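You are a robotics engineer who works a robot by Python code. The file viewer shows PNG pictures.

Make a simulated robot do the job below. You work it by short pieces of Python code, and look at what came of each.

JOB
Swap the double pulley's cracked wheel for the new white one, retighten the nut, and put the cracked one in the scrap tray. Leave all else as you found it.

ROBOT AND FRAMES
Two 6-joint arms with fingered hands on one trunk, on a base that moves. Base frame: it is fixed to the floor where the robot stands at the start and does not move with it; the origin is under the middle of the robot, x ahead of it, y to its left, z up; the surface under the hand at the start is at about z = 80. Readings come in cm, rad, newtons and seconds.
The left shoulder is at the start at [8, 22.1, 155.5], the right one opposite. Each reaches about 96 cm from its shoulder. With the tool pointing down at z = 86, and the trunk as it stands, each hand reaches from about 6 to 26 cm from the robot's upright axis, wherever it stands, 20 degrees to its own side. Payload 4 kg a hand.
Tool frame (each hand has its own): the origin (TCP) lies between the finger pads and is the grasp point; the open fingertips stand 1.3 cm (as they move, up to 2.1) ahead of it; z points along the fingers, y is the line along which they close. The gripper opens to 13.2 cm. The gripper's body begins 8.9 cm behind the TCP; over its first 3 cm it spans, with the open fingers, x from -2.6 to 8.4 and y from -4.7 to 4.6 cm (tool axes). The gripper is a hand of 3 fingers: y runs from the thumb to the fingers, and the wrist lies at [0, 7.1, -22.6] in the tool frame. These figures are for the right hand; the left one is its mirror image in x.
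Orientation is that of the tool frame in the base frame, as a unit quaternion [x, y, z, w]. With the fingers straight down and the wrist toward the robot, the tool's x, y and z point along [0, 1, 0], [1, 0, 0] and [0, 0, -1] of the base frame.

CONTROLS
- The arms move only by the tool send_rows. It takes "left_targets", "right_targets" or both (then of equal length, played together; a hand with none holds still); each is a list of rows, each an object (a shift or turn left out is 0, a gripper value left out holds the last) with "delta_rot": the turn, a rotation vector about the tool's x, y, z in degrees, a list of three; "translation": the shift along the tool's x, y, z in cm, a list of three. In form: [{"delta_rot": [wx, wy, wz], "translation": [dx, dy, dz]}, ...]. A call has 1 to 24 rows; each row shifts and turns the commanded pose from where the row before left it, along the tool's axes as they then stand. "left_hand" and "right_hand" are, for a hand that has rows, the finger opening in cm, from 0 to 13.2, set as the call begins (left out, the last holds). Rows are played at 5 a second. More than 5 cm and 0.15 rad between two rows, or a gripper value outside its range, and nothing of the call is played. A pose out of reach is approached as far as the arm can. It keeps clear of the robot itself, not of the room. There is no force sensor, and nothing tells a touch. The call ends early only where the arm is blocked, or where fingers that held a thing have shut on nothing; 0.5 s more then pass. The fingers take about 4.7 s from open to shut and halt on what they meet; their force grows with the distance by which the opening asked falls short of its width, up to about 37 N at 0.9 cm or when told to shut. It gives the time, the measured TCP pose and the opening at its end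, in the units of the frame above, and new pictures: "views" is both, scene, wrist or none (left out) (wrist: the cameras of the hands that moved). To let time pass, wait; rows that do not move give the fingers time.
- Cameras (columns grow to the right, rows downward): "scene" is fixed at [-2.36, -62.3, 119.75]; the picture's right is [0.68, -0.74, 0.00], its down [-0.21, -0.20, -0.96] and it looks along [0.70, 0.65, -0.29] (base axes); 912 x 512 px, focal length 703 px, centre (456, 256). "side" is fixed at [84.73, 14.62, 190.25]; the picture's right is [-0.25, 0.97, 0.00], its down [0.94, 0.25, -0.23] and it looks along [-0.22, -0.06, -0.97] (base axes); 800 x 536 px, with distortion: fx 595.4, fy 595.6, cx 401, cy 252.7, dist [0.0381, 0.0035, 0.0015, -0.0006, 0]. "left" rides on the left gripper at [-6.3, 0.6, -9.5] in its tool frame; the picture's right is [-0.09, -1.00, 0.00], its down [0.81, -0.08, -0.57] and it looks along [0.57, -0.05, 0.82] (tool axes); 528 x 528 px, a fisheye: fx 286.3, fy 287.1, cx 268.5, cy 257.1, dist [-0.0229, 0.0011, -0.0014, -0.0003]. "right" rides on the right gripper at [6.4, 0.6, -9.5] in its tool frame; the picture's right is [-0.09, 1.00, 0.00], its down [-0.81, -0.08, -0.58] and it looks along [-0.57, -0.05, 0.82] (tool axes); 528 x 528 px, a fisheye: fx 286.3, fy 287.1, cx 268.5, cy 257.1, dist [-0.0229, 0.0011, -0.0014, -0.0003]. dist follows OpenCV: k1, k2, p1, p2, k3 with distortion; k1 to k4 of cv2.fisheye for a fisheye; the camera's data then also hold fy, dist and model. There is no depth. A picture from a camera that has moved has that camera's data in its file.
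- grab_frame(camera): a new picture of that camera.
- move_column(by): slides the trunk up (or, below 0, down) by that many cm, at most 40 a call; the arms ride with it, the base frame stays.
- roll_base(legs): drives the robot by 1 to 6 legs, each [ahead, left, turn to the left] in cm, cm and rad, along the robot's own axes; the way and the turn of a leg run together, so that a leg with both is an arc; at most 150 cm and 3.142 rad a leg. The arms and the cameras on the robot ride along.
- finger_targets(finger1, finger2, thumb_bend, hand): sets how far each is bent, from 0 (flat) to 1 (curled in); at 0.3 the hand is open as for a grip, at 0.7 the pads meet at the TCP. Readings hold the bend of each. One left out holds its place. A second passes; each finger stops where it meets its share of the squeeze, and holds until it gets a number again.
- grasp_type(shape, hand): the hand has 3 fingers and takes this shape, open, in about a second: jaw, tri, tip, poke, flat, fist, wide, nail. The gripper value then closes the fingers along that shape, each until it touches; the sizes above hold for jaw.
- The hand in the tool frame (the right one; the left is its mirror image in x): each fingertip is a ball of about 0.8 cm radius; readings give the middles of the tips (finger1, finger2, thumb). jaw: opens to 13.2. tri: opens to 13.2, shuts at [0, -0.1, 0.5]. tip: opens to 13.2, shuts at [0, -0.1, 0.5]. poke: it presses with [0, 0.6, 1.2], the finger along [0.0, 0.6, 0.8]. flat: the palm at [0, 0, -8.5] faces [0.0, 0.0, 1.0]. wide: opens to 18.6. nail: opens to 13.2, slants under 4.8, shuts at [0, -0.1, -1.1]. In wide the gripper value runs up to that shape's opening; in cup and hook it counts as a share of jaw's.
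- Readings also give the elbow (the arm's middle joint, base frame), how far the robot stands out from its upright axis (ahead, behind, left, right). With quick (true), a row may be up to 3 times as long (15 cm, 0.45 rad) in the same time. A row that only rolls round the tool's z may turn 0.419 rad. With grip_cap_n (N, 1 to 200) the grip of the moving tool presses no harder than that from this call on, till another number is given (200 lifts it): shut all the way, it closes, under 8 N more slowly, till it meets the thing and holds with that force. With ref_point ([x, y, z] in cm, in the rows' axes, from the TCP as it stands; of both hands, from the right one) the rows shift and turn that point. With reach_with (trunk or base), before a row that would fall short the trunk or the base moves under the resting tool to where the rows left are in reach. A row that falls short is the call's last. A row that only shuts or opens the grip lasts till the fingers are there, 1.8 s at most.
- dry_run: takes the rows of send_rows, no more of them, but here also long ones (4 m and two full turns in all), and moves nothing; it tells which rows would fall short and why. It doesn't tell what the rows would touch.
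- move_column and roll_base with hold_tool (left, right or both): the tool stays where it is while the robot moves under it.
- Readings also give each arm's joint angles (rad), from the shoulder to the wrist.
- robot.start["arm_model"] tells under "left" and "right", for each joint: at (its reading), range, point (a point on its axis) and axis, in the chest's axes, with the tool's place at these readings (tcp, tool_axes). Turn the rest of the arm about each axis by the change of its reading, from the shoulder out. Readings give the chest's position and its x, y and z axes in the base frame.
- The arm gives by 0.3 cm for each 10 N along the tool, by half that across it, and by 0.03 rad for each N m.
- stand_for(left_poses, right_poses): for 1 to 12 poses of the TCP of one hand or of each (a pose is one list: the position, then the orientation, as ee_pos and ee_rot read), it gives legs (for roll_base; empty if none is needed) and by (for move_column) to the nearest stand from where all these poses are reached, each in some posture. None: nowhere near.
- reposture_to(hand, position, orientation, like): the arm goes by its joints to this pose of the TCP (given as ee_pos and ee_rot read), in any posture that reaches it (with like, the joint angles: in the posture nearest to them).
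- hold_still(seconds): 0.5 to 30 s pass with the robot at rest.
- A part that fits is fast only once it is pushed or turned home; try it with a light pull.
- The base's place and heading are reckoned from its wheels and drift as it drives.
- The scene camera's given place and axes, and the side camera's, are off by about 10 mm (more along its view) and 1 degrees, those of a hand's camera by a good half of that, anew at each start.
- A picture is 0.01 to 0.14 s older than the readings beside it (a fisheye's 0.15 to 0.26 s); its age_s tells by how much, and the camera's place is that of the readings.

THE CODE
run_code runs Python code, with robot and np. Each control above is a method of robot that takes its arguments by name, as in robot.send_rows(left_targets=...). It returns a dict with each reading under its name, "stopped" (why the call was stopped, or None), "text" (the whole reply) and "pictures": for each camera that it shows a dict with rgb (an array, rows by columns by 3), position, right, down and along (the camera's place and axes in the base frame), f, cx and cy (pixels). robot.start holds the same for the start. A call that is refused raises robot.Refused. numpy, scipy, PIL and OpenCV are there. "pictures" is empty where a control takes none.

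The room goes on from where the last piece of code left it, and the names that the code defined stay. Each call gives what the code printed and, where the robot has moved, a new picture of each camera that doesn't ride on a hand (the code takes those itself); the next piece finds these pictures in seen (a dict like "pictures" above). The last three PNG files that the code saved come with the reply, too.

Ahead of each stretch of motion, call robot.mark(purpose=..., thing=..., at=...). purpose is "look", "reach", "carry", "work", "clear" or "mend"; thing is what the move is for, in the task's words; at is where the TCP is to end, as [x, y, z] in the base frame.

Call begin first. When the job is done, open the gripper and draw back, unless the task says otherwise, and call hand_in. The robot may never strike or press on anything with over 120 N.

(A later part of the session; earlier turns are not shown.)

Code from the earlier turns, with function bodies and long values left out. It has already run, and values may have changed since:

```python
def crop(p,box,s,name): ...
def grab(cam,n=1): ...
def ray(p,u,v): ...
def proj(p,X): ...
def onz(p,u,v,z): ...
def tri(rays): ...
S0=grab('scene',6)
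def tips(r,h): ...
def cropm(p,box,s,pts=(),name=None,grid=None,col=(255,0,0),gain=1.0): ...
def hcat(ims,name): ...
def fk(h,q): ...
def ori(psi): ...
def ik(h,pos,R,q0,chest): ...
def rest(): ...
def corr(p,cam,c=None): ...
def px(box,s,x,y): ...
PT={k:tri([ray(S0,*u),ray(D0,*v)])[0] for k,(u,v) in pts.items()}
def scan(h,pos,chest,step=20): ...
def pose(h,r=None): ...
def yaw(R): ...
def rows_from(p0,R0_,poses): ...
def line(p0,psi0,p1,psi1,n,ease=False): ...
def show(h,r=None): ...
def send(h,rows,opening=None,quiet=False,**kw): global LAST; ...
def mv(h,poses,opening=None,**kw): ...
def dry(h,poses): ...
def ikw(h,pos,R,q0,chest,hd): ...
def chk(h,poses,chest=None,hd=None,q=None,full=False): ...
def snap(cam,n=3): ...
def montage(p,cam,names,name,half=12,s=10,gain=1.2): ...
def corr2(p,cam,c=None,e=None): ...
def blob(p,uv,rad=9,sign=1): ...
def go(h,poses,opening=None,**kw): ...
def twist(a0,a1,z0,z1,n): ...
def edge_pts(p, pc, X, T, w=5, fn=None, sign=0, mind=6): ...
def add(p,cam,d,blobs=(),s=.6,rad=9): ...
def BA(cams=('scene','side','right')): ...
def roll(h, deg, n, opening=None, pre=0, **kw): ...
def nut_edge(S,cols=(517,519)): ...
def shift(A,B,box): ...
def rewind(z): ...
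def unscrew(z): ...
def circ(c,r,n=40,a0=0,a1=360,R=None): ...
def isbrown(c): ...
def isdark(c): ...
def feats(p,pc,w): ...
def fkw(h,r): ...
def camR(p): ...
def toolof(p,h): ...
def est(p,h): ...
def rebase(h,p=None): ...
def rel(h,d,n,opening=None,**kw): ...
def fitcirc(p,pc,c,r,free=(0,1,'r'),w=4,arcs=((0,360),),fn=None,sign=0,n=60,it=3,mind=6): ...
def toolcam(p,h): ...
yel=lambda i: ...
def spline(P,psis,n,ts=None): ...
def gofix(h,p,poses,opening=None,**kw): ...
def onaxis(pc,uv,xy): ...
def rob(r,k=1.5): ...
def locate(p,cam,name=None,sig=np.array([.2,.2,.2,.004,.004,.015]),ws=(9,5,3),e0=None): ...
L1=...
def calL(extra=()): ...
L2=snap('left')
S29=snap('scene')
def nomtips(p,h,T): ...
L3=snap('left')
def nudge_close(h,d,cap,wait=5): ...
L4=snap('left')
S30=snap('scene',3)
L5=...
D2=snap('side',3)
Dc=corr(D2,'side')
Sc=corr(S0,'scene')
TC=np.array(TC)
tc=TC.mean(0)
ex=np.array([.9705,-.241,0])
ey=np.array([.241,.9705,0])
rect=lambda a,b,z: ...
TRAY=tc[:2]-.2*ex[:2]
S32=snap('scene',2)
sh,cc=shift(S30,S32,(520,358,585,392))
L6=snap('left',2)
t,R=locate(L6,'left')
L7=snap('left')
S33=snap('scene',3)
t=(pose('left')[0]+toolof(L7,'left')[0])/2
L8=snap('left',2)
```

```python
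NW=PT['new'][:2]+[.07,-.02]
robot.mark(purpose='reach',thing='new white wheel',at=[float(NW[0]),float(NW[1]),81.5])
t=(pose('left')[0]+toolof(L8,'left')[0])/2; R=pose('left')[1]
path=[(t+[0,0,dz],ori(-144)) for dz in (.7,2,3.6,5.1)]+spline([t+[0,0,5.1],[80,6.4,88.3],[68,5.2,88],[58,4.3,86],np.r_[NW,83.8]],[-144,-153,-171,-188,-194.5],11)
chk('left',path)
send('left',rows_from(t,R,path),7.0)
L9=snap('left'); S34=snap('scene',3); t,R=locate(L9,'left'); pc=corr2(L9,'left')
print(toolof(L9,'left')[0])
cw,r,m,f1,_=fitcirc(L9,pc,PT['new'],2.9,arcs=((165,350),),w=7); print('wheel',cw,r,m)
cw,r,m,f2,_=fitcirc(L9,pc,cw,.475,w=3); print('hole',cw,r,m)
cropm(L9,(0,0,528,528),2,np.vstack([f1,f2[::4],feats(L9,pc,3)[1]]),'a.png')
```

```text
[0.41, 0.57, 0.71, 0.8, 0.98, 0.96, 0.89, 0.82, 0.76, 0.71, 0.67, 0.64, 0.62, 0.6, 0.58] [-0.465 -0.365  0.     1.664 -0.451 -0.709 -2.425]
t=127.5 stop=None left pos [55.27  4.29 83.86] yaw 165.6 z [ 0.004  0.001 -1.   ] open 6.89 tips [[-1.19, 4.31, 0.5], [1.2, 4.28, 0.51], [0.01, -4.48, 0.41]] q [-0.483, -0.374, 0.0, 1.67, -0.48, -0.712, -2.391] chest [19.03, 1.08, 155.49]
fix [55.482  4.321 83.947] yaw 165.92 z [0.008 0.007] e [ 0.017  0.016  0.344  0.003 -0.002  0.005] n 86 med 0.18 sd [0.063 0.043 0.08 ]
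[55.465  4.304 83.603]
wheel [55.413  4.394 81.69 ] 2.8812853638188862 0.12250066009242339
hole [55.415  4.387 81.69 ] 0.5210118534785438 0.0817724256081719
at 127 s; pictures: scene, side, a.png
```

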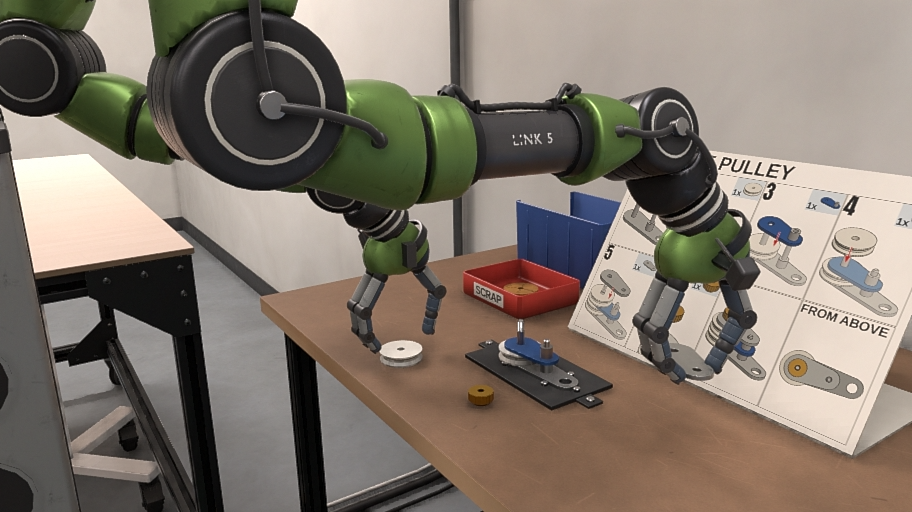

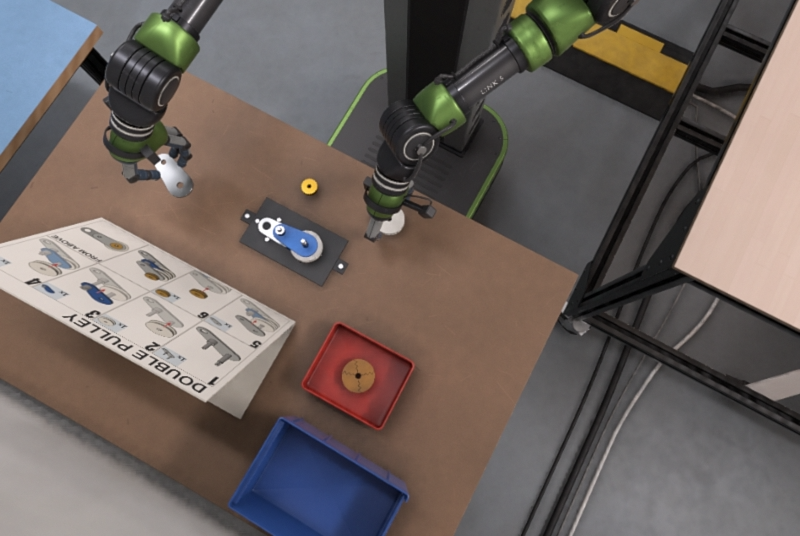

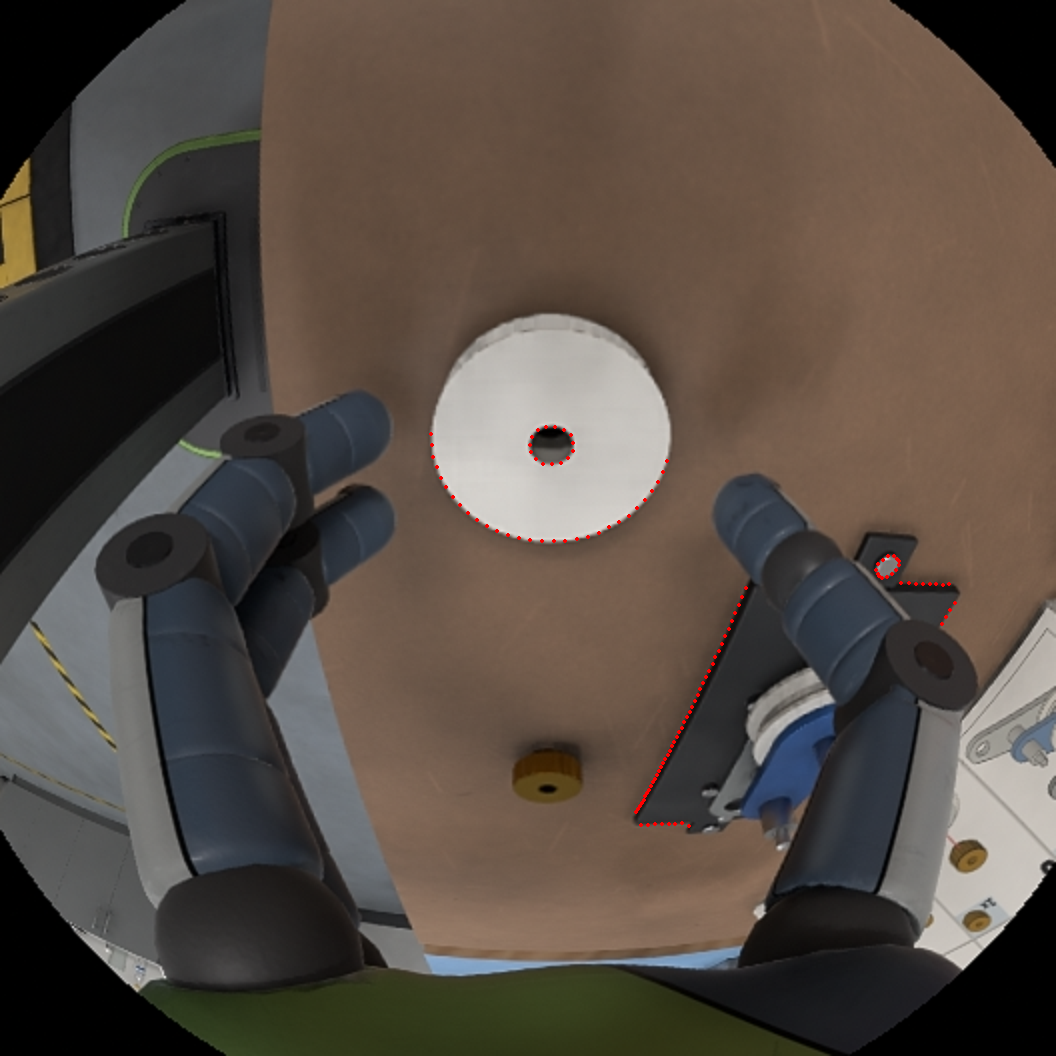

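```python
def inhand_wheel(p,c0,r=2.87):
    pc=toolcam(p,'left'); c,r,m,f,_=fitcirc(p,pc,c0,r,free=(0,1,2),arcs=((20,175),(182,200),(-25,-8)),w=6,n=90,it=4); return c,round(m,2)
for p in (L2,L3):
    print(fitcirc(p,corr2(p,'left'),[64.67,-9.03,84.65],2.87,arcs=((165,350),))[:3])
print('L3',inhand_wheel(L3,[0,-.2,.2]),'L4',inhand_wheel(L4,[.05,-.1,.38]),'L7',inhand_wheel(L7,[.05,-.1,.38]))
c,m=inhand_wheel(L9,[.1,-.05,-2.26]); print('L9',c,m)
d=np.array([c[1]+.05,c[0]-.07,-(c[2]-.1)]); print(d)
if 2.0<d[2]<2.5:
    send('left',[{'translation':[float(v) for v in d/3]}]*3)
    L10=snap('left'); S35=snap('scene',3); print('L10',inhand_wheel(L10,[.07,-.05,.1]))
    cropm(S35,(340,290,460,390),9,name='b.png',gain=1.1); cropm(L10,(160,150,400,340),4,name='a.png',gain=1.1)
```

```text
(array([64.674, -9.028, 84.65 ]), np.float64(2.861537990214131), 0.10996657291016489)
(array([64.678, -9.026, 84.65 ]), np.float64(2.8615316058342244), 0.0847529207118746)
L3 (array([ 0.029, -0.222,  0.198]), 0.11) L4 (array([ 0.096, -0.092,  0.382]), 0.12) L7 (array([ 0.098, -0.067,  0.394]), 0.14)
L9 [ 0.109 -0.034 -2.219] 0.09
[0.016 0.039 2.319]
t=128.5 stop=None left pos [55.13  4.27 81.4 ] yaw 165.8 z [ 0.003  0.002 -1.   ] open 6.89 tips [[-1.19, 4.31, 0.5], [1.2, 4.28, 0.51], [0.01, -4.48, 0.41]] q [-0.485, -0.351, 0.0, 1.58, -0.518, -0.654, -2.339] chest [19.04, 1.08, 155.49]
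L10 (array([-0.155, -0.087,  0.034]), 0.08)
at 128 s; pictures: scene, side, b.png, a.png
```

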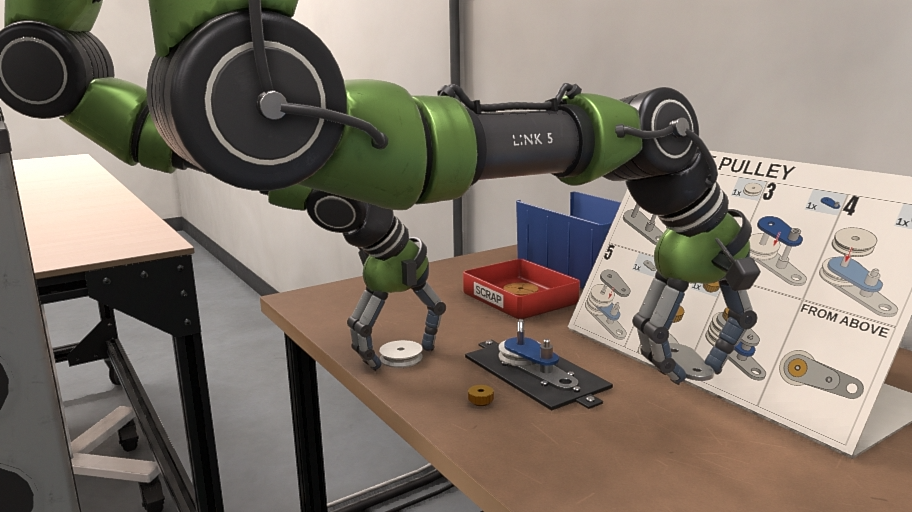

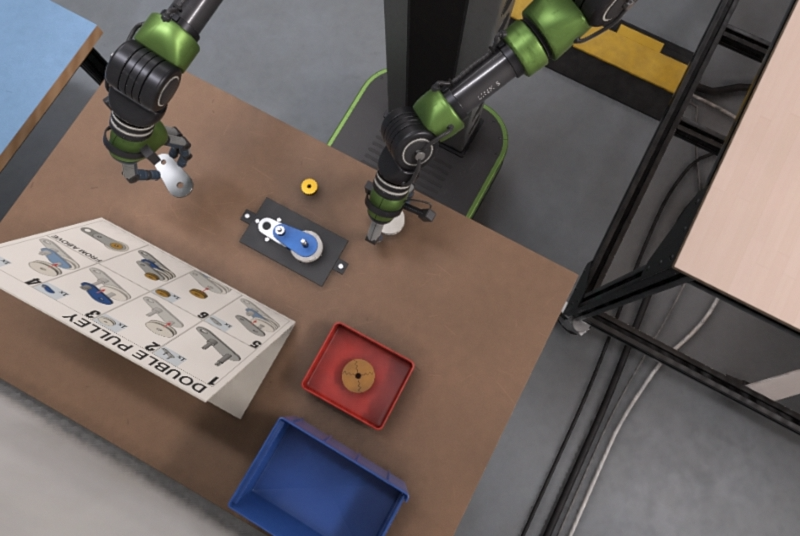

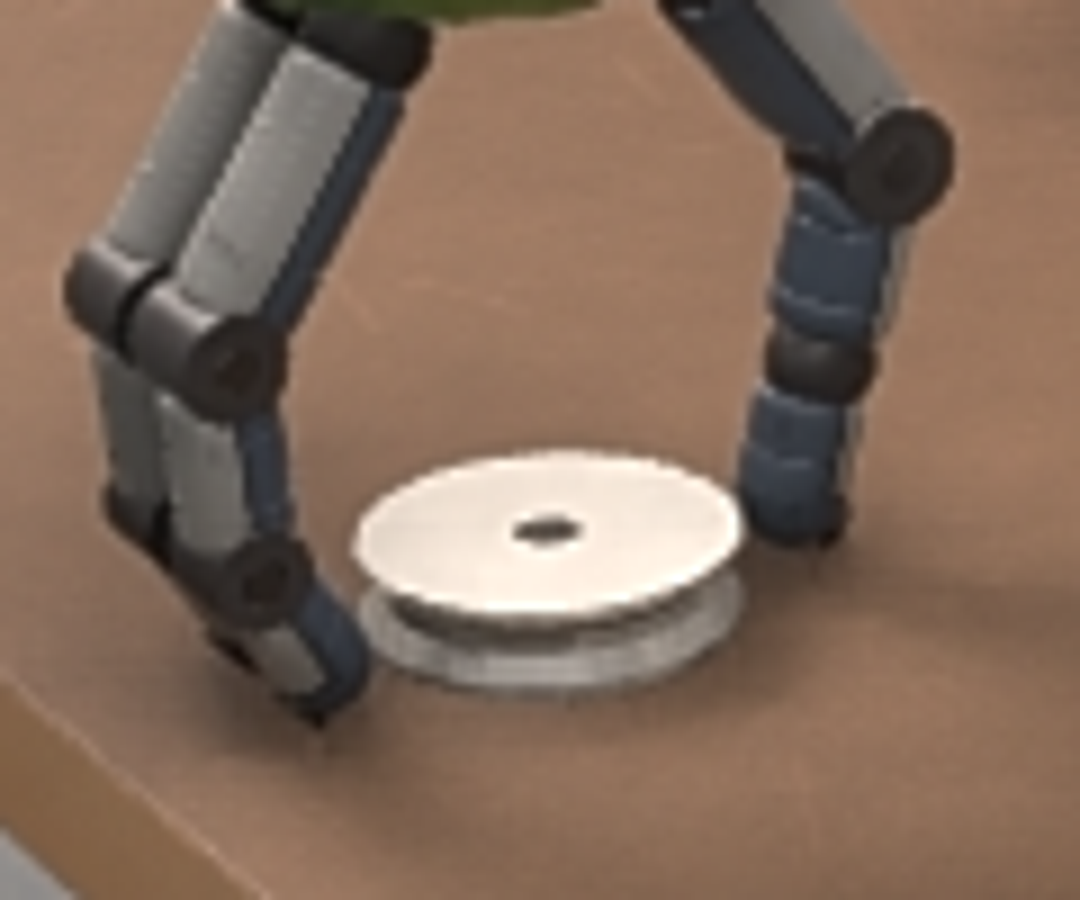

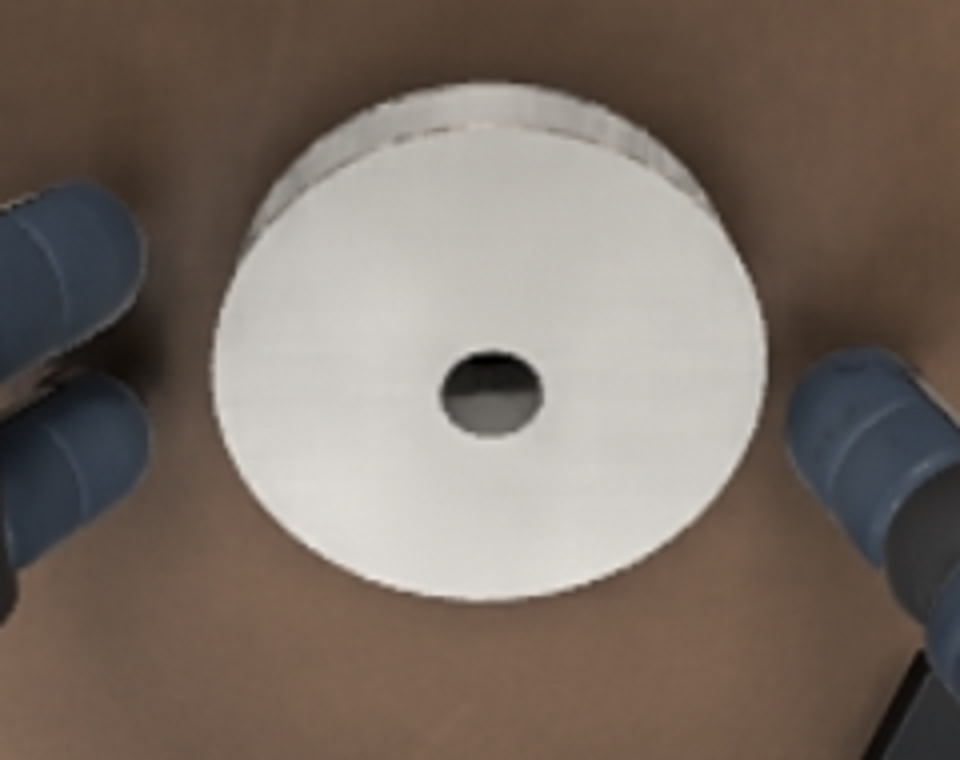

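```python
nudge_close('left',[.12,-.03,0],10)
L11=snap('left'); S36=snap('scene',3); print('L11',inhand_wheel(L11,[.0,-.05,.15]))
hcat([cropm(p,(350,310,450,385),7,gain=1.1) for p in (S35,S36)],'b.png'); cropm(L11,(160,150,400,340),4,name='a.png',gain=1.1)
```

```text
t=130.1 stop=None left pos [55.17  4.27 81.27] yaw 165.8 z [ 0.     0.003 -1.   ] open 5.13 tips [[-1.22, 3.54, 0.53], [1.24, 3.38, 0.5], [0.0, -3.28, 0.42]] q [-0.483, -0.344, 0.0, 1.576, -0.513, -0.658, -2.344] chest [18.99, 1.07, 155.49]
L11 (array([ 0.19 , -0.201,  0.299]), 0.09)
at 130 s; pictures: scene, side, b.png, a.png
```

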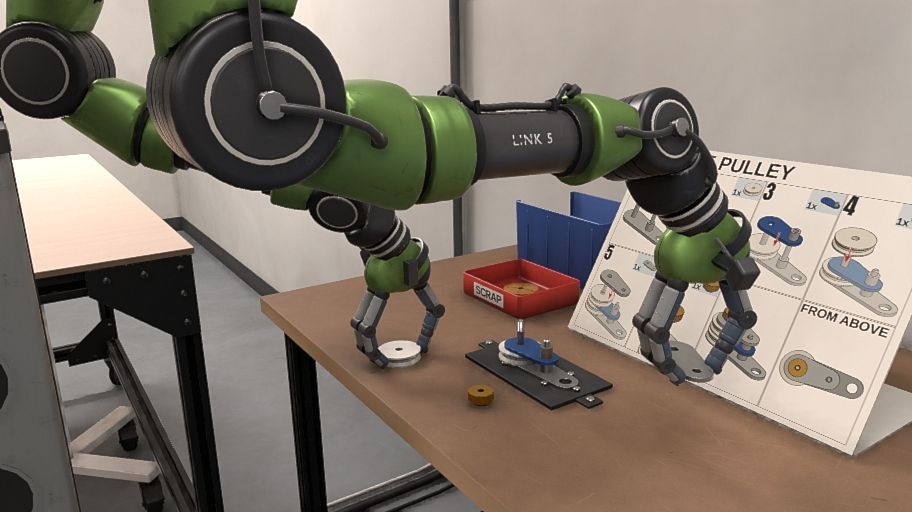

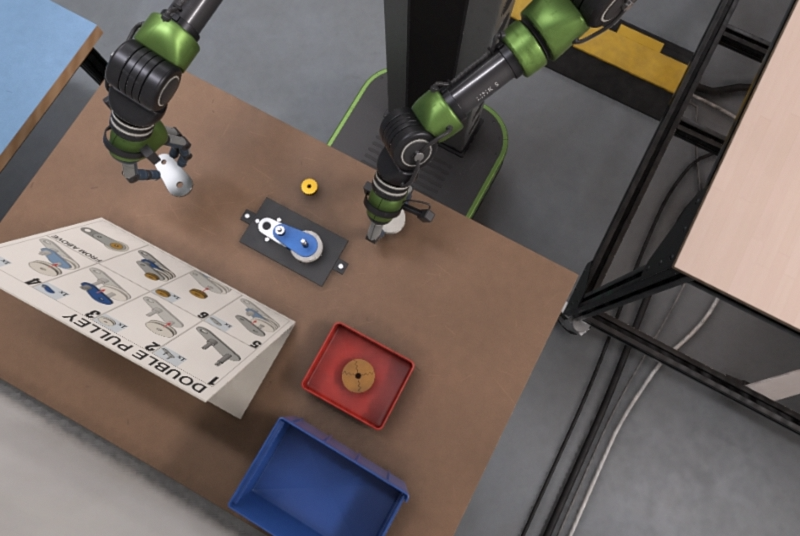

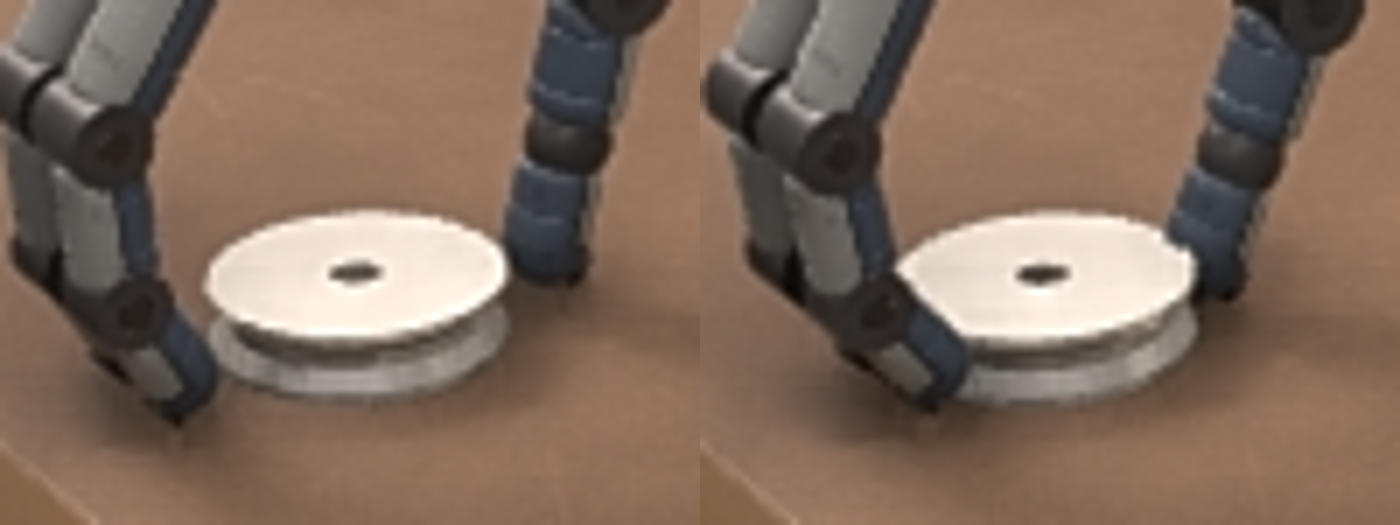

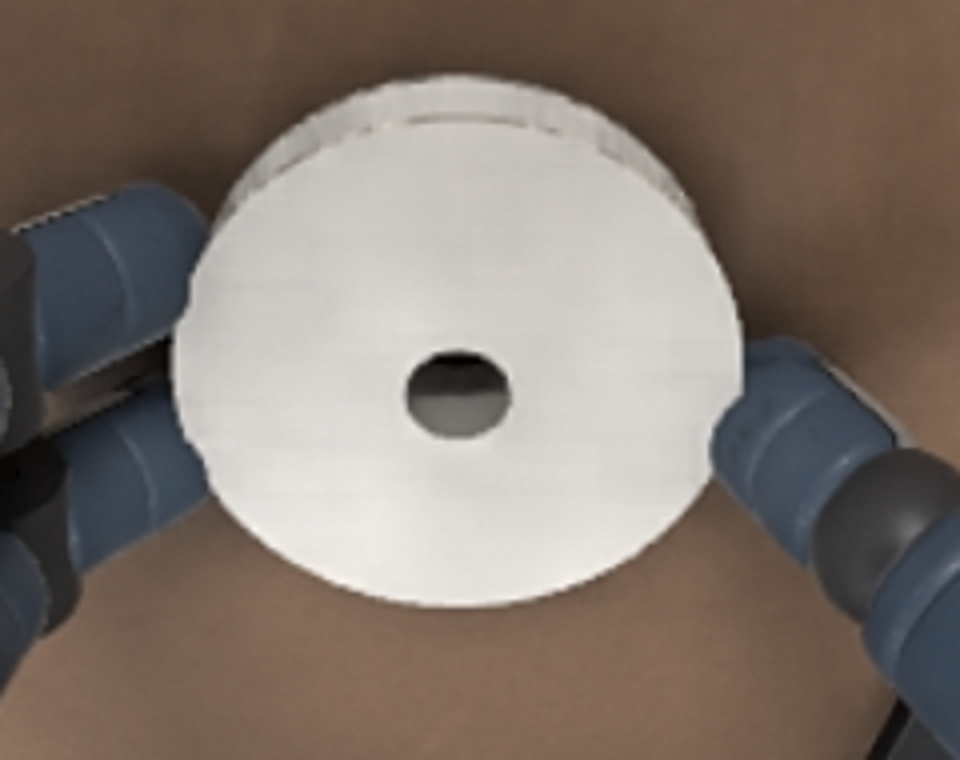

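```python
robot.mark(purpose='carry',thing='new white wheel',at=[64.8,-9.27,84.4])
t=(pose('left')[0]+toolof(L11,'left')[0])/2; R=pose('left')[1]; print(t)
path=spline([t,t+[0,0,1.5],[57.5,1,87.3],[62.5,-6,89.4],[64.8,-9.25,89],[64.82,-9.28,88.2]],[165.8]*6,12)
send('left',rows_from(t,R,path))
def wheel_state(p):
    t,R=locate(p,'left'); c,m=inhand_wheel(p,[.19,-.2,.3]); top=t+R.apply([c[1],c[0],-c[2]]); bot=t+R.apply([c[1],c[0],-c[2]+1.4]); print('in hand',c,m,'top',top,'bottom',bot); return bot
L12=snap('left'); S37=snap('scene',4); b=wheel_state(L12); print(shift(S29,S37,(532,338,585,392)))
for p in (L2,L3,L4,L5):
    pc=corr2(p,'left'); cs,r,m,f2,_=fitcirc(p,pc,[64.68,-9.02,86.45],.3,w=3); print('stud',cs,r,m)
cropm(L12,(0,0,528,528),2,feats(L12,corr2(L12,'left'),3)[1],'a.png')
cropm(S37,(470,275,585,385),9,name='b.png',gain=1.1)
```

```text
[55.28   4.216 81.259]
t=133.1 stop=None left pos [64.95 -9.16 88.4 ] yaw 165.6 z [ 0.006 -0.001 -1.   ] open 5.08 tips [[-1.22, 3.54, 0.53], [1.24, 3.38, 0.5], [0.0, -3.28, 0.42]] q [-0.578, 0.012, 0.0, 1.459, -0.464, -0.906, -2.382] chest [18.97, 0.92, 155.58]
fix [64.845 -9.16  88.287] yaw 165.79 z [ 0.007 -0.007] e [-0.027 -0.006  0.001 -0.003 -0.     0.   ] n 116 med 0.19 sd [0.027 0.024 0.018]
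in hand [ 0.184 -0.164  0.268] 0.14 top [64.704 -8.954 88.552] bottom [64.714 -8.964 87.153]
(array([-0.025, -0.069], dtype=float32), 0.93)
stud [64.698 -9.002 86.45 ] 0.29976345200480947 0.09200479753210633
stud [64.704 -9.009 86.45 ] 0.29786992176999066 0.11443456799620012
stud [64.697 -8.997 86.45 ] 0.2994361233450748 0.09284506374696061
stud [64.666 -8.987 86.45 ] 0.29923495123672283 0.07285701076216315
at 133 s; pictures: scene, side, a.png, b.png
```

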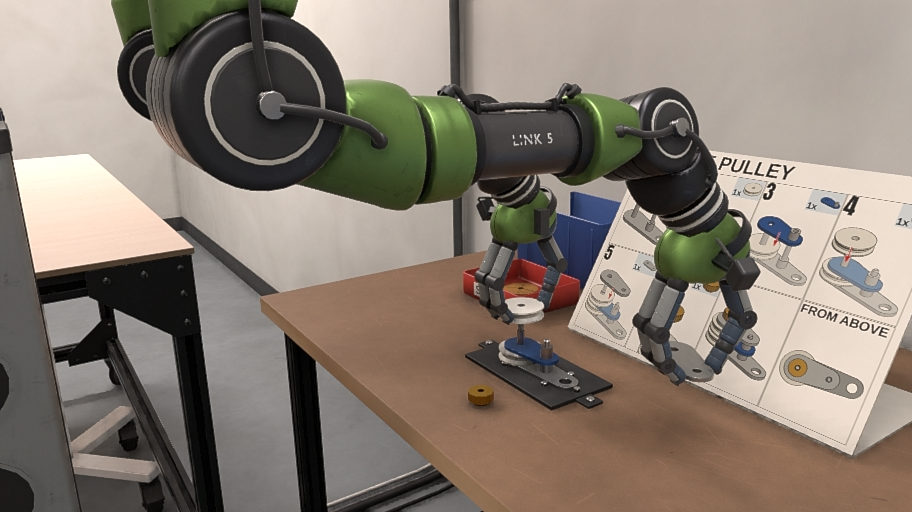

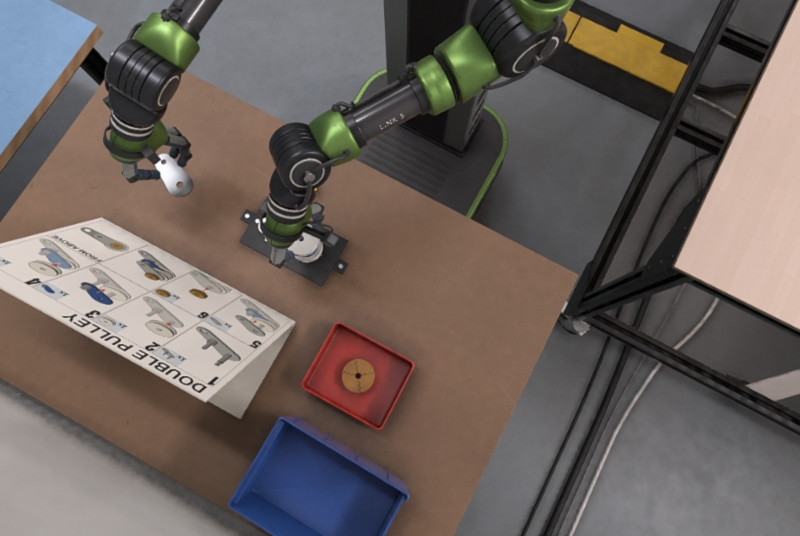

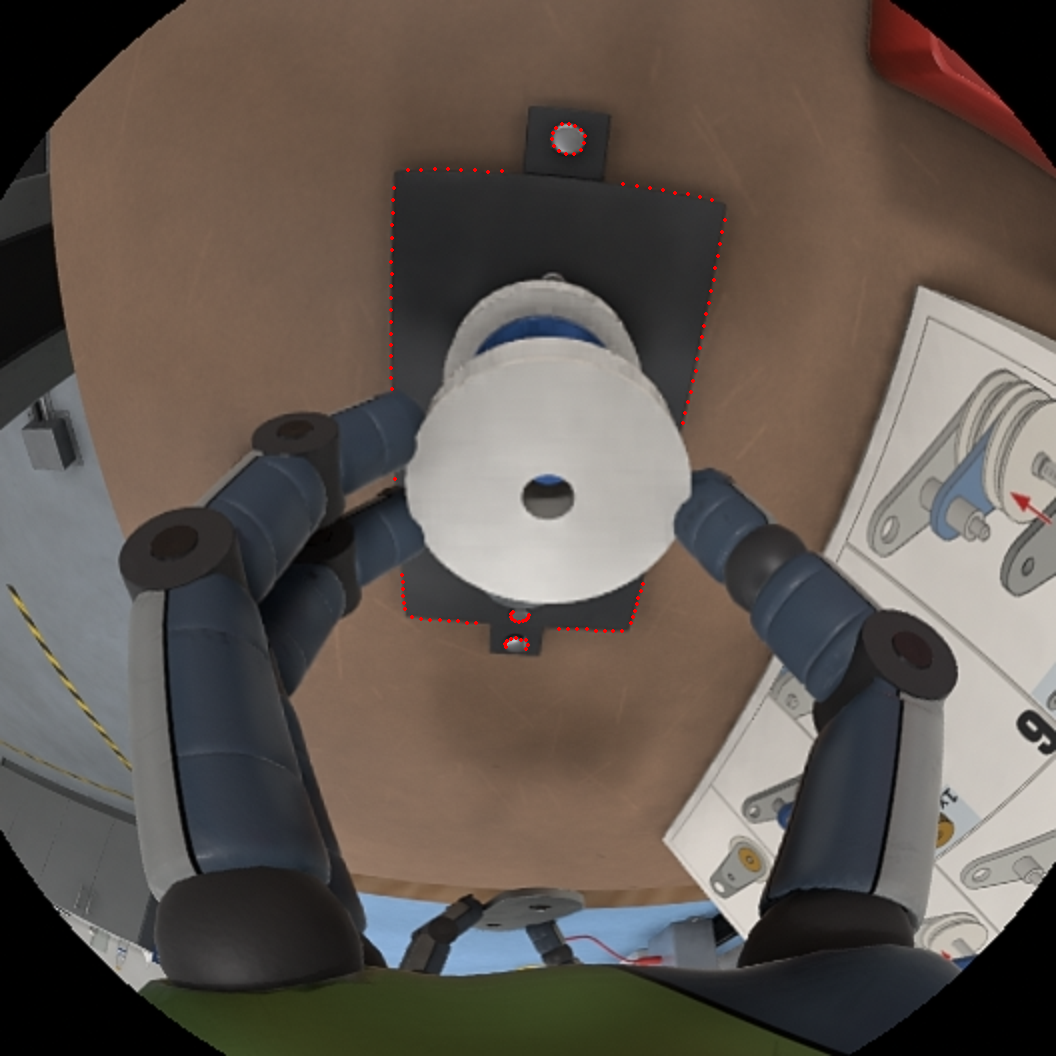

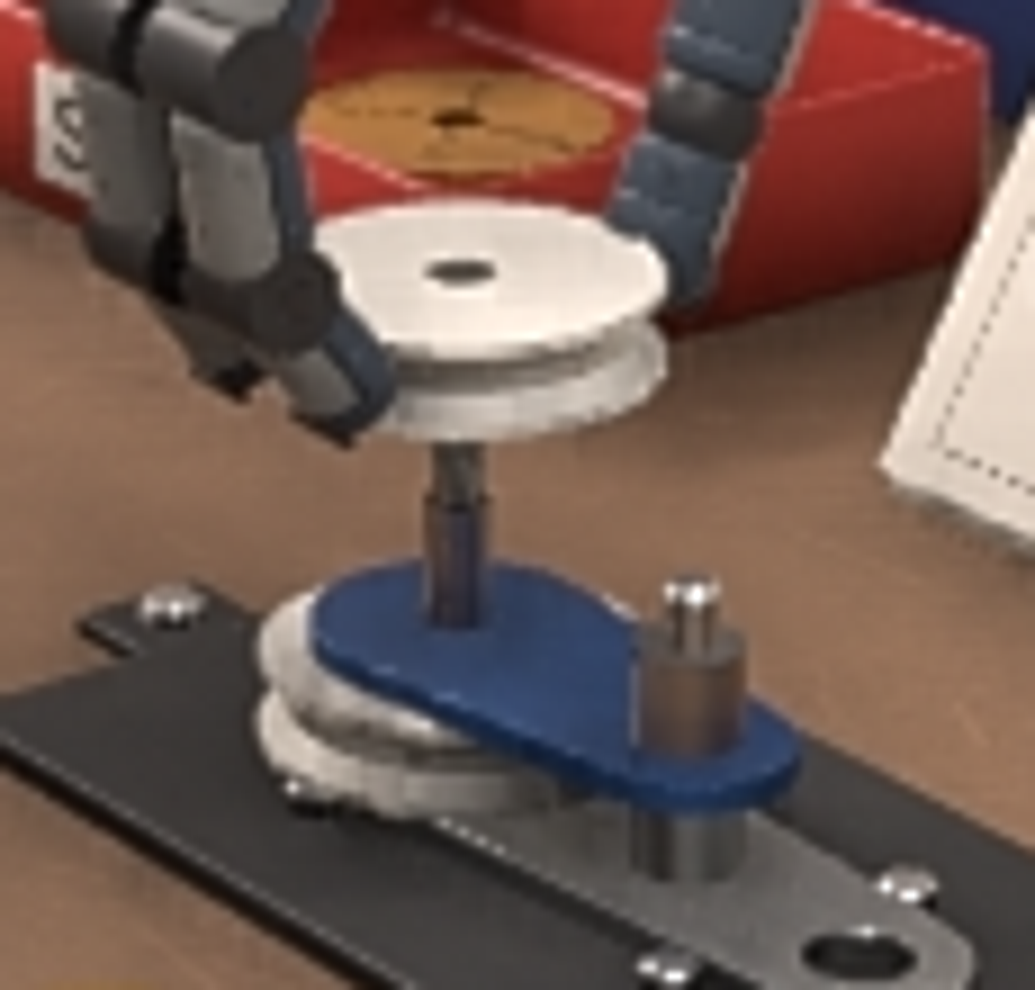

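```python
AXL=np.array([64.67,-9.0])
rel('left',np.r_[(AXL-b[:2])*.7,-1.6],4)
L13=snap('left'); S38=snap('scene',4); b=wheel_state(L13); print(shift(S37,S38,(532,338,585,392)))
cropm(L13,(160,140,400,340),4,name='a.png',gain=1.1)
cropm(S38,(470,275,585,385),9,name='b.png',gain=1.1)
```

```text
t=134.3 stop=None left pos [64.8  -9.31 86.75] yaw 165.6 z [ 0.006 -0.001 -1.   ] open 5.08 tips [[-1.22, 3.54, 0.53], [1.24, 3.38, 0.5], [0.0, -3.28, 0.42]] q [-0.581, 0.023, 0.0, 1.398, -0.485, -0.862, -2.347] chest [18.99, 0.9, 155.57]
fix [64.785 -9.282 86.85 ] yaw 165.80 z [ 0.005 -0.006] e [-0.063  0.028  0.364 -0.004  0.001  0.   ] n 104 med 0.14 sd [0.024 0.02  0.016]
in hand [ 0.184 -0.17   0.272] 0.1 top [64.648 -9.071 87.12 ] bottom [64.655 -9.079 85.72 ]
(array([-0.016,  0.039], dtype=float32), 0.99)
at 134 s; pictures: scene, side, a.png, b.png
```

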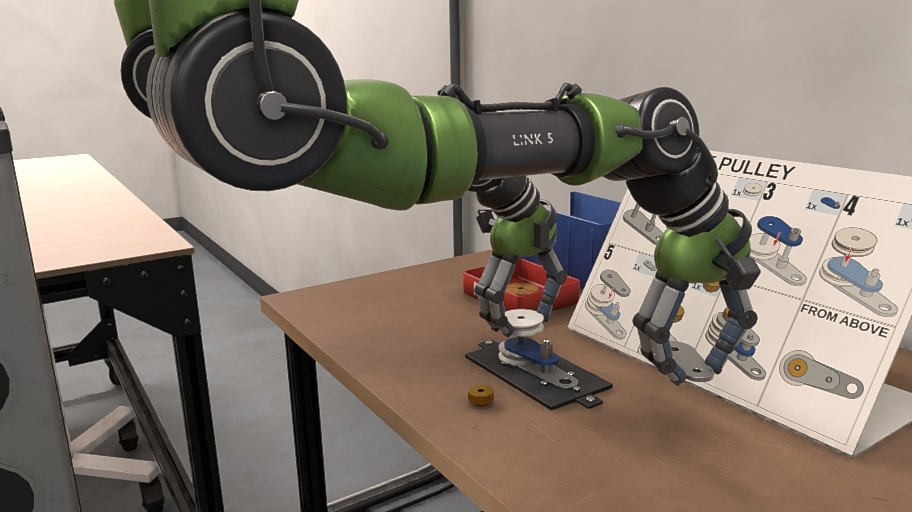

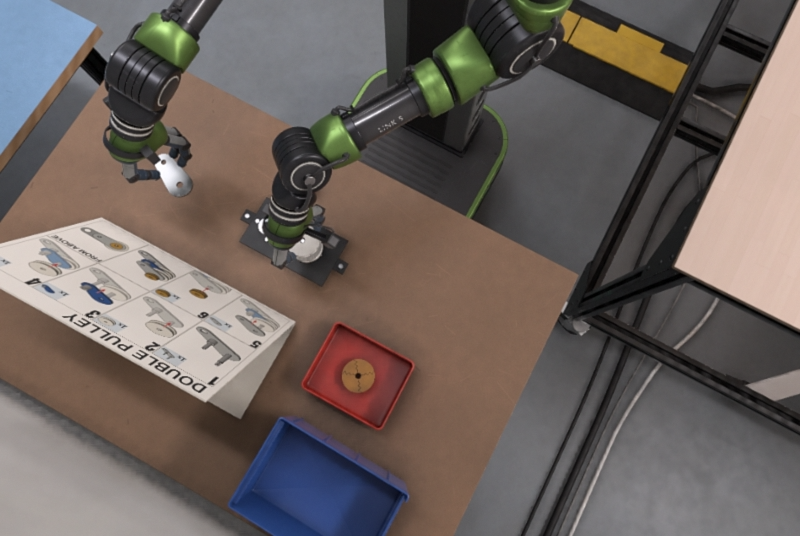

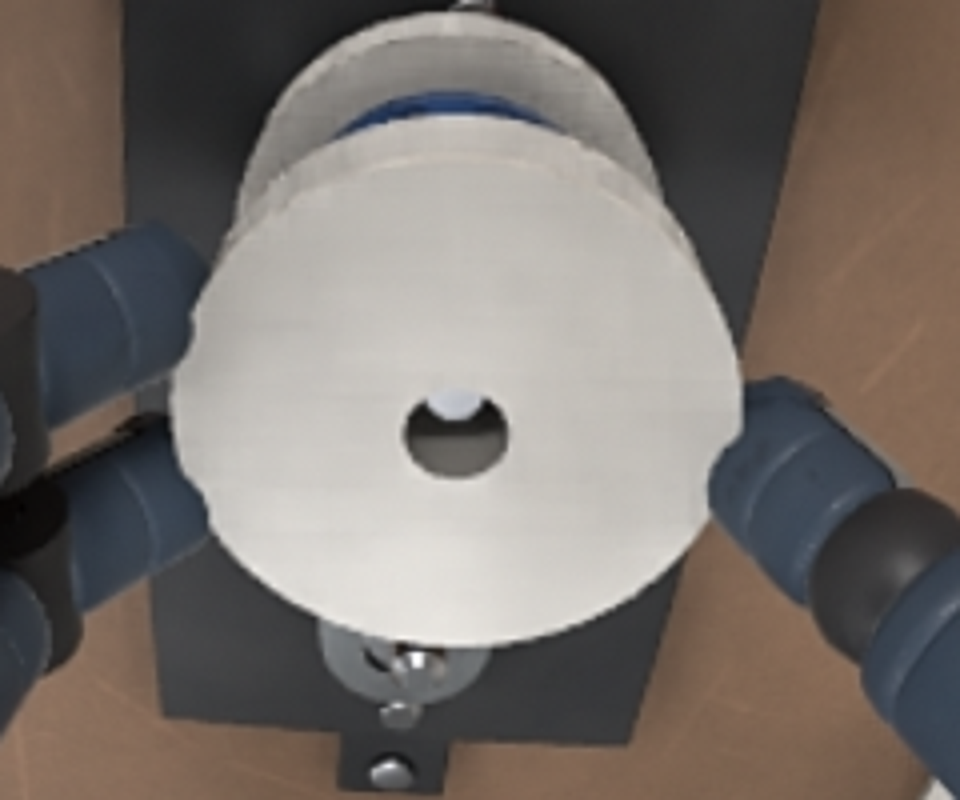

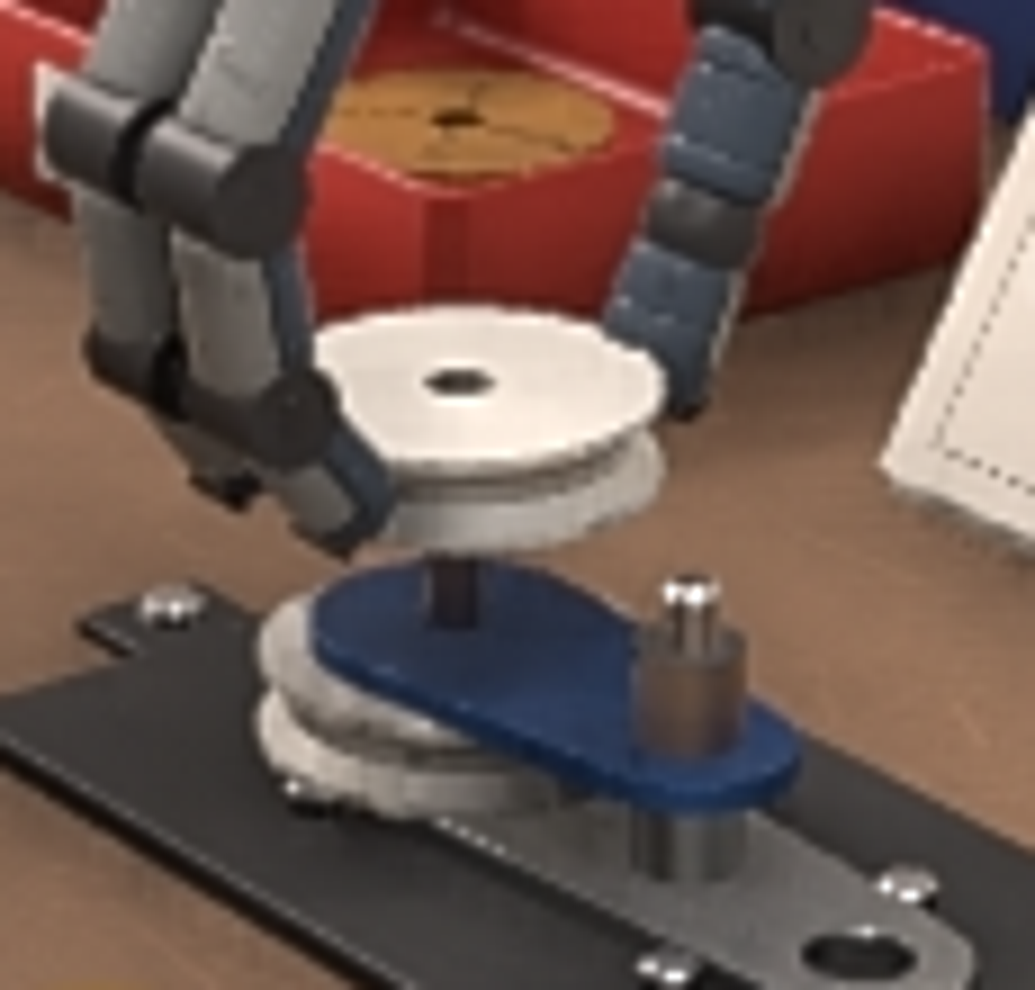

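```python
rel('left',[.01,.06,-1.0],3)
L14=snap('left'); b=wheel_state(L14)
if b[2]<85.0:
    rel('left',np.r_[(AXL+[0,-.02]-b[:2])*.7,83.22-b[2]],4)
L15=snap('left'); S39=snap('scene',4); b=wheel_state(L15); print(shift(S37,S39,(545,338,585,392)))
hcat([cropm(p,(180,150,380,340),3.6,gain=1.1) for p in (L14,L15)],'a.png')
hcat([cropm(p,(480,290,585,395),7,gain=1.1) for p in (S30,S39)],'b.png')
```

```text
t=135.3 stop=None left pos [64.65 -9.18 85.71] yaw 165.6 z [ 0.006 -0.001 -1.   ] open 5.08 tips [[-1.22, 3.54, 0.53], [1.24, 3.38, 0.5], [0.0, -3.28, 0.42]] q [-0.581, 0.03, 0.0, 1.361, -0.497, -0.834, -2.332] chest [18.97, 0.91, 155.57]
fix [64.788 -9.24  85.836] yaw 165.76 z [ 0.007 -0.004] e [-0.063 -0.011  0.041 -0.002  0.001  0.001] n 117 med 0.15 sd [0.019 0.017 0.014]
in hand [ 0.186 -0.173  0.275] 0.12 top [64.648 -9.025 86.11 ] bottom [64.658 -9.031 84.71 ]
t=136.4 stop=None left pos [64.86 -9.23 84.42] yaw 165.6 z [ 0.006 -0.001 -1.   ] open 5.02 tips [[-1.22, 3.54, 0.53], [1.21, 3.32, 0.47], [0.0, -3.28, 0.42]] q [-0.579, 0.044, 0.0, 1.304, -0.515, -0.796, -2.304] chest [18.96, 0.91, 155.58]
fix [64.832 -9.256 84.55 ] yaw 165.82 z [ 0.006 -0.005] e [-0.165  0.035  0.095 -0.001  0.001  0.002] n 127 med 0.17 sd [0.015 0.014 0.012]
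in hand [ 0.15  -0.127  0.22 ] 0.12 top [64.716 -9.096 84.768] bottom [64.724 -9.102 83.368]
(array([0.08 , 0.017], dtype=float32), 0.98)
at 136 s; pictures: scene, side, a.png, b.png
```

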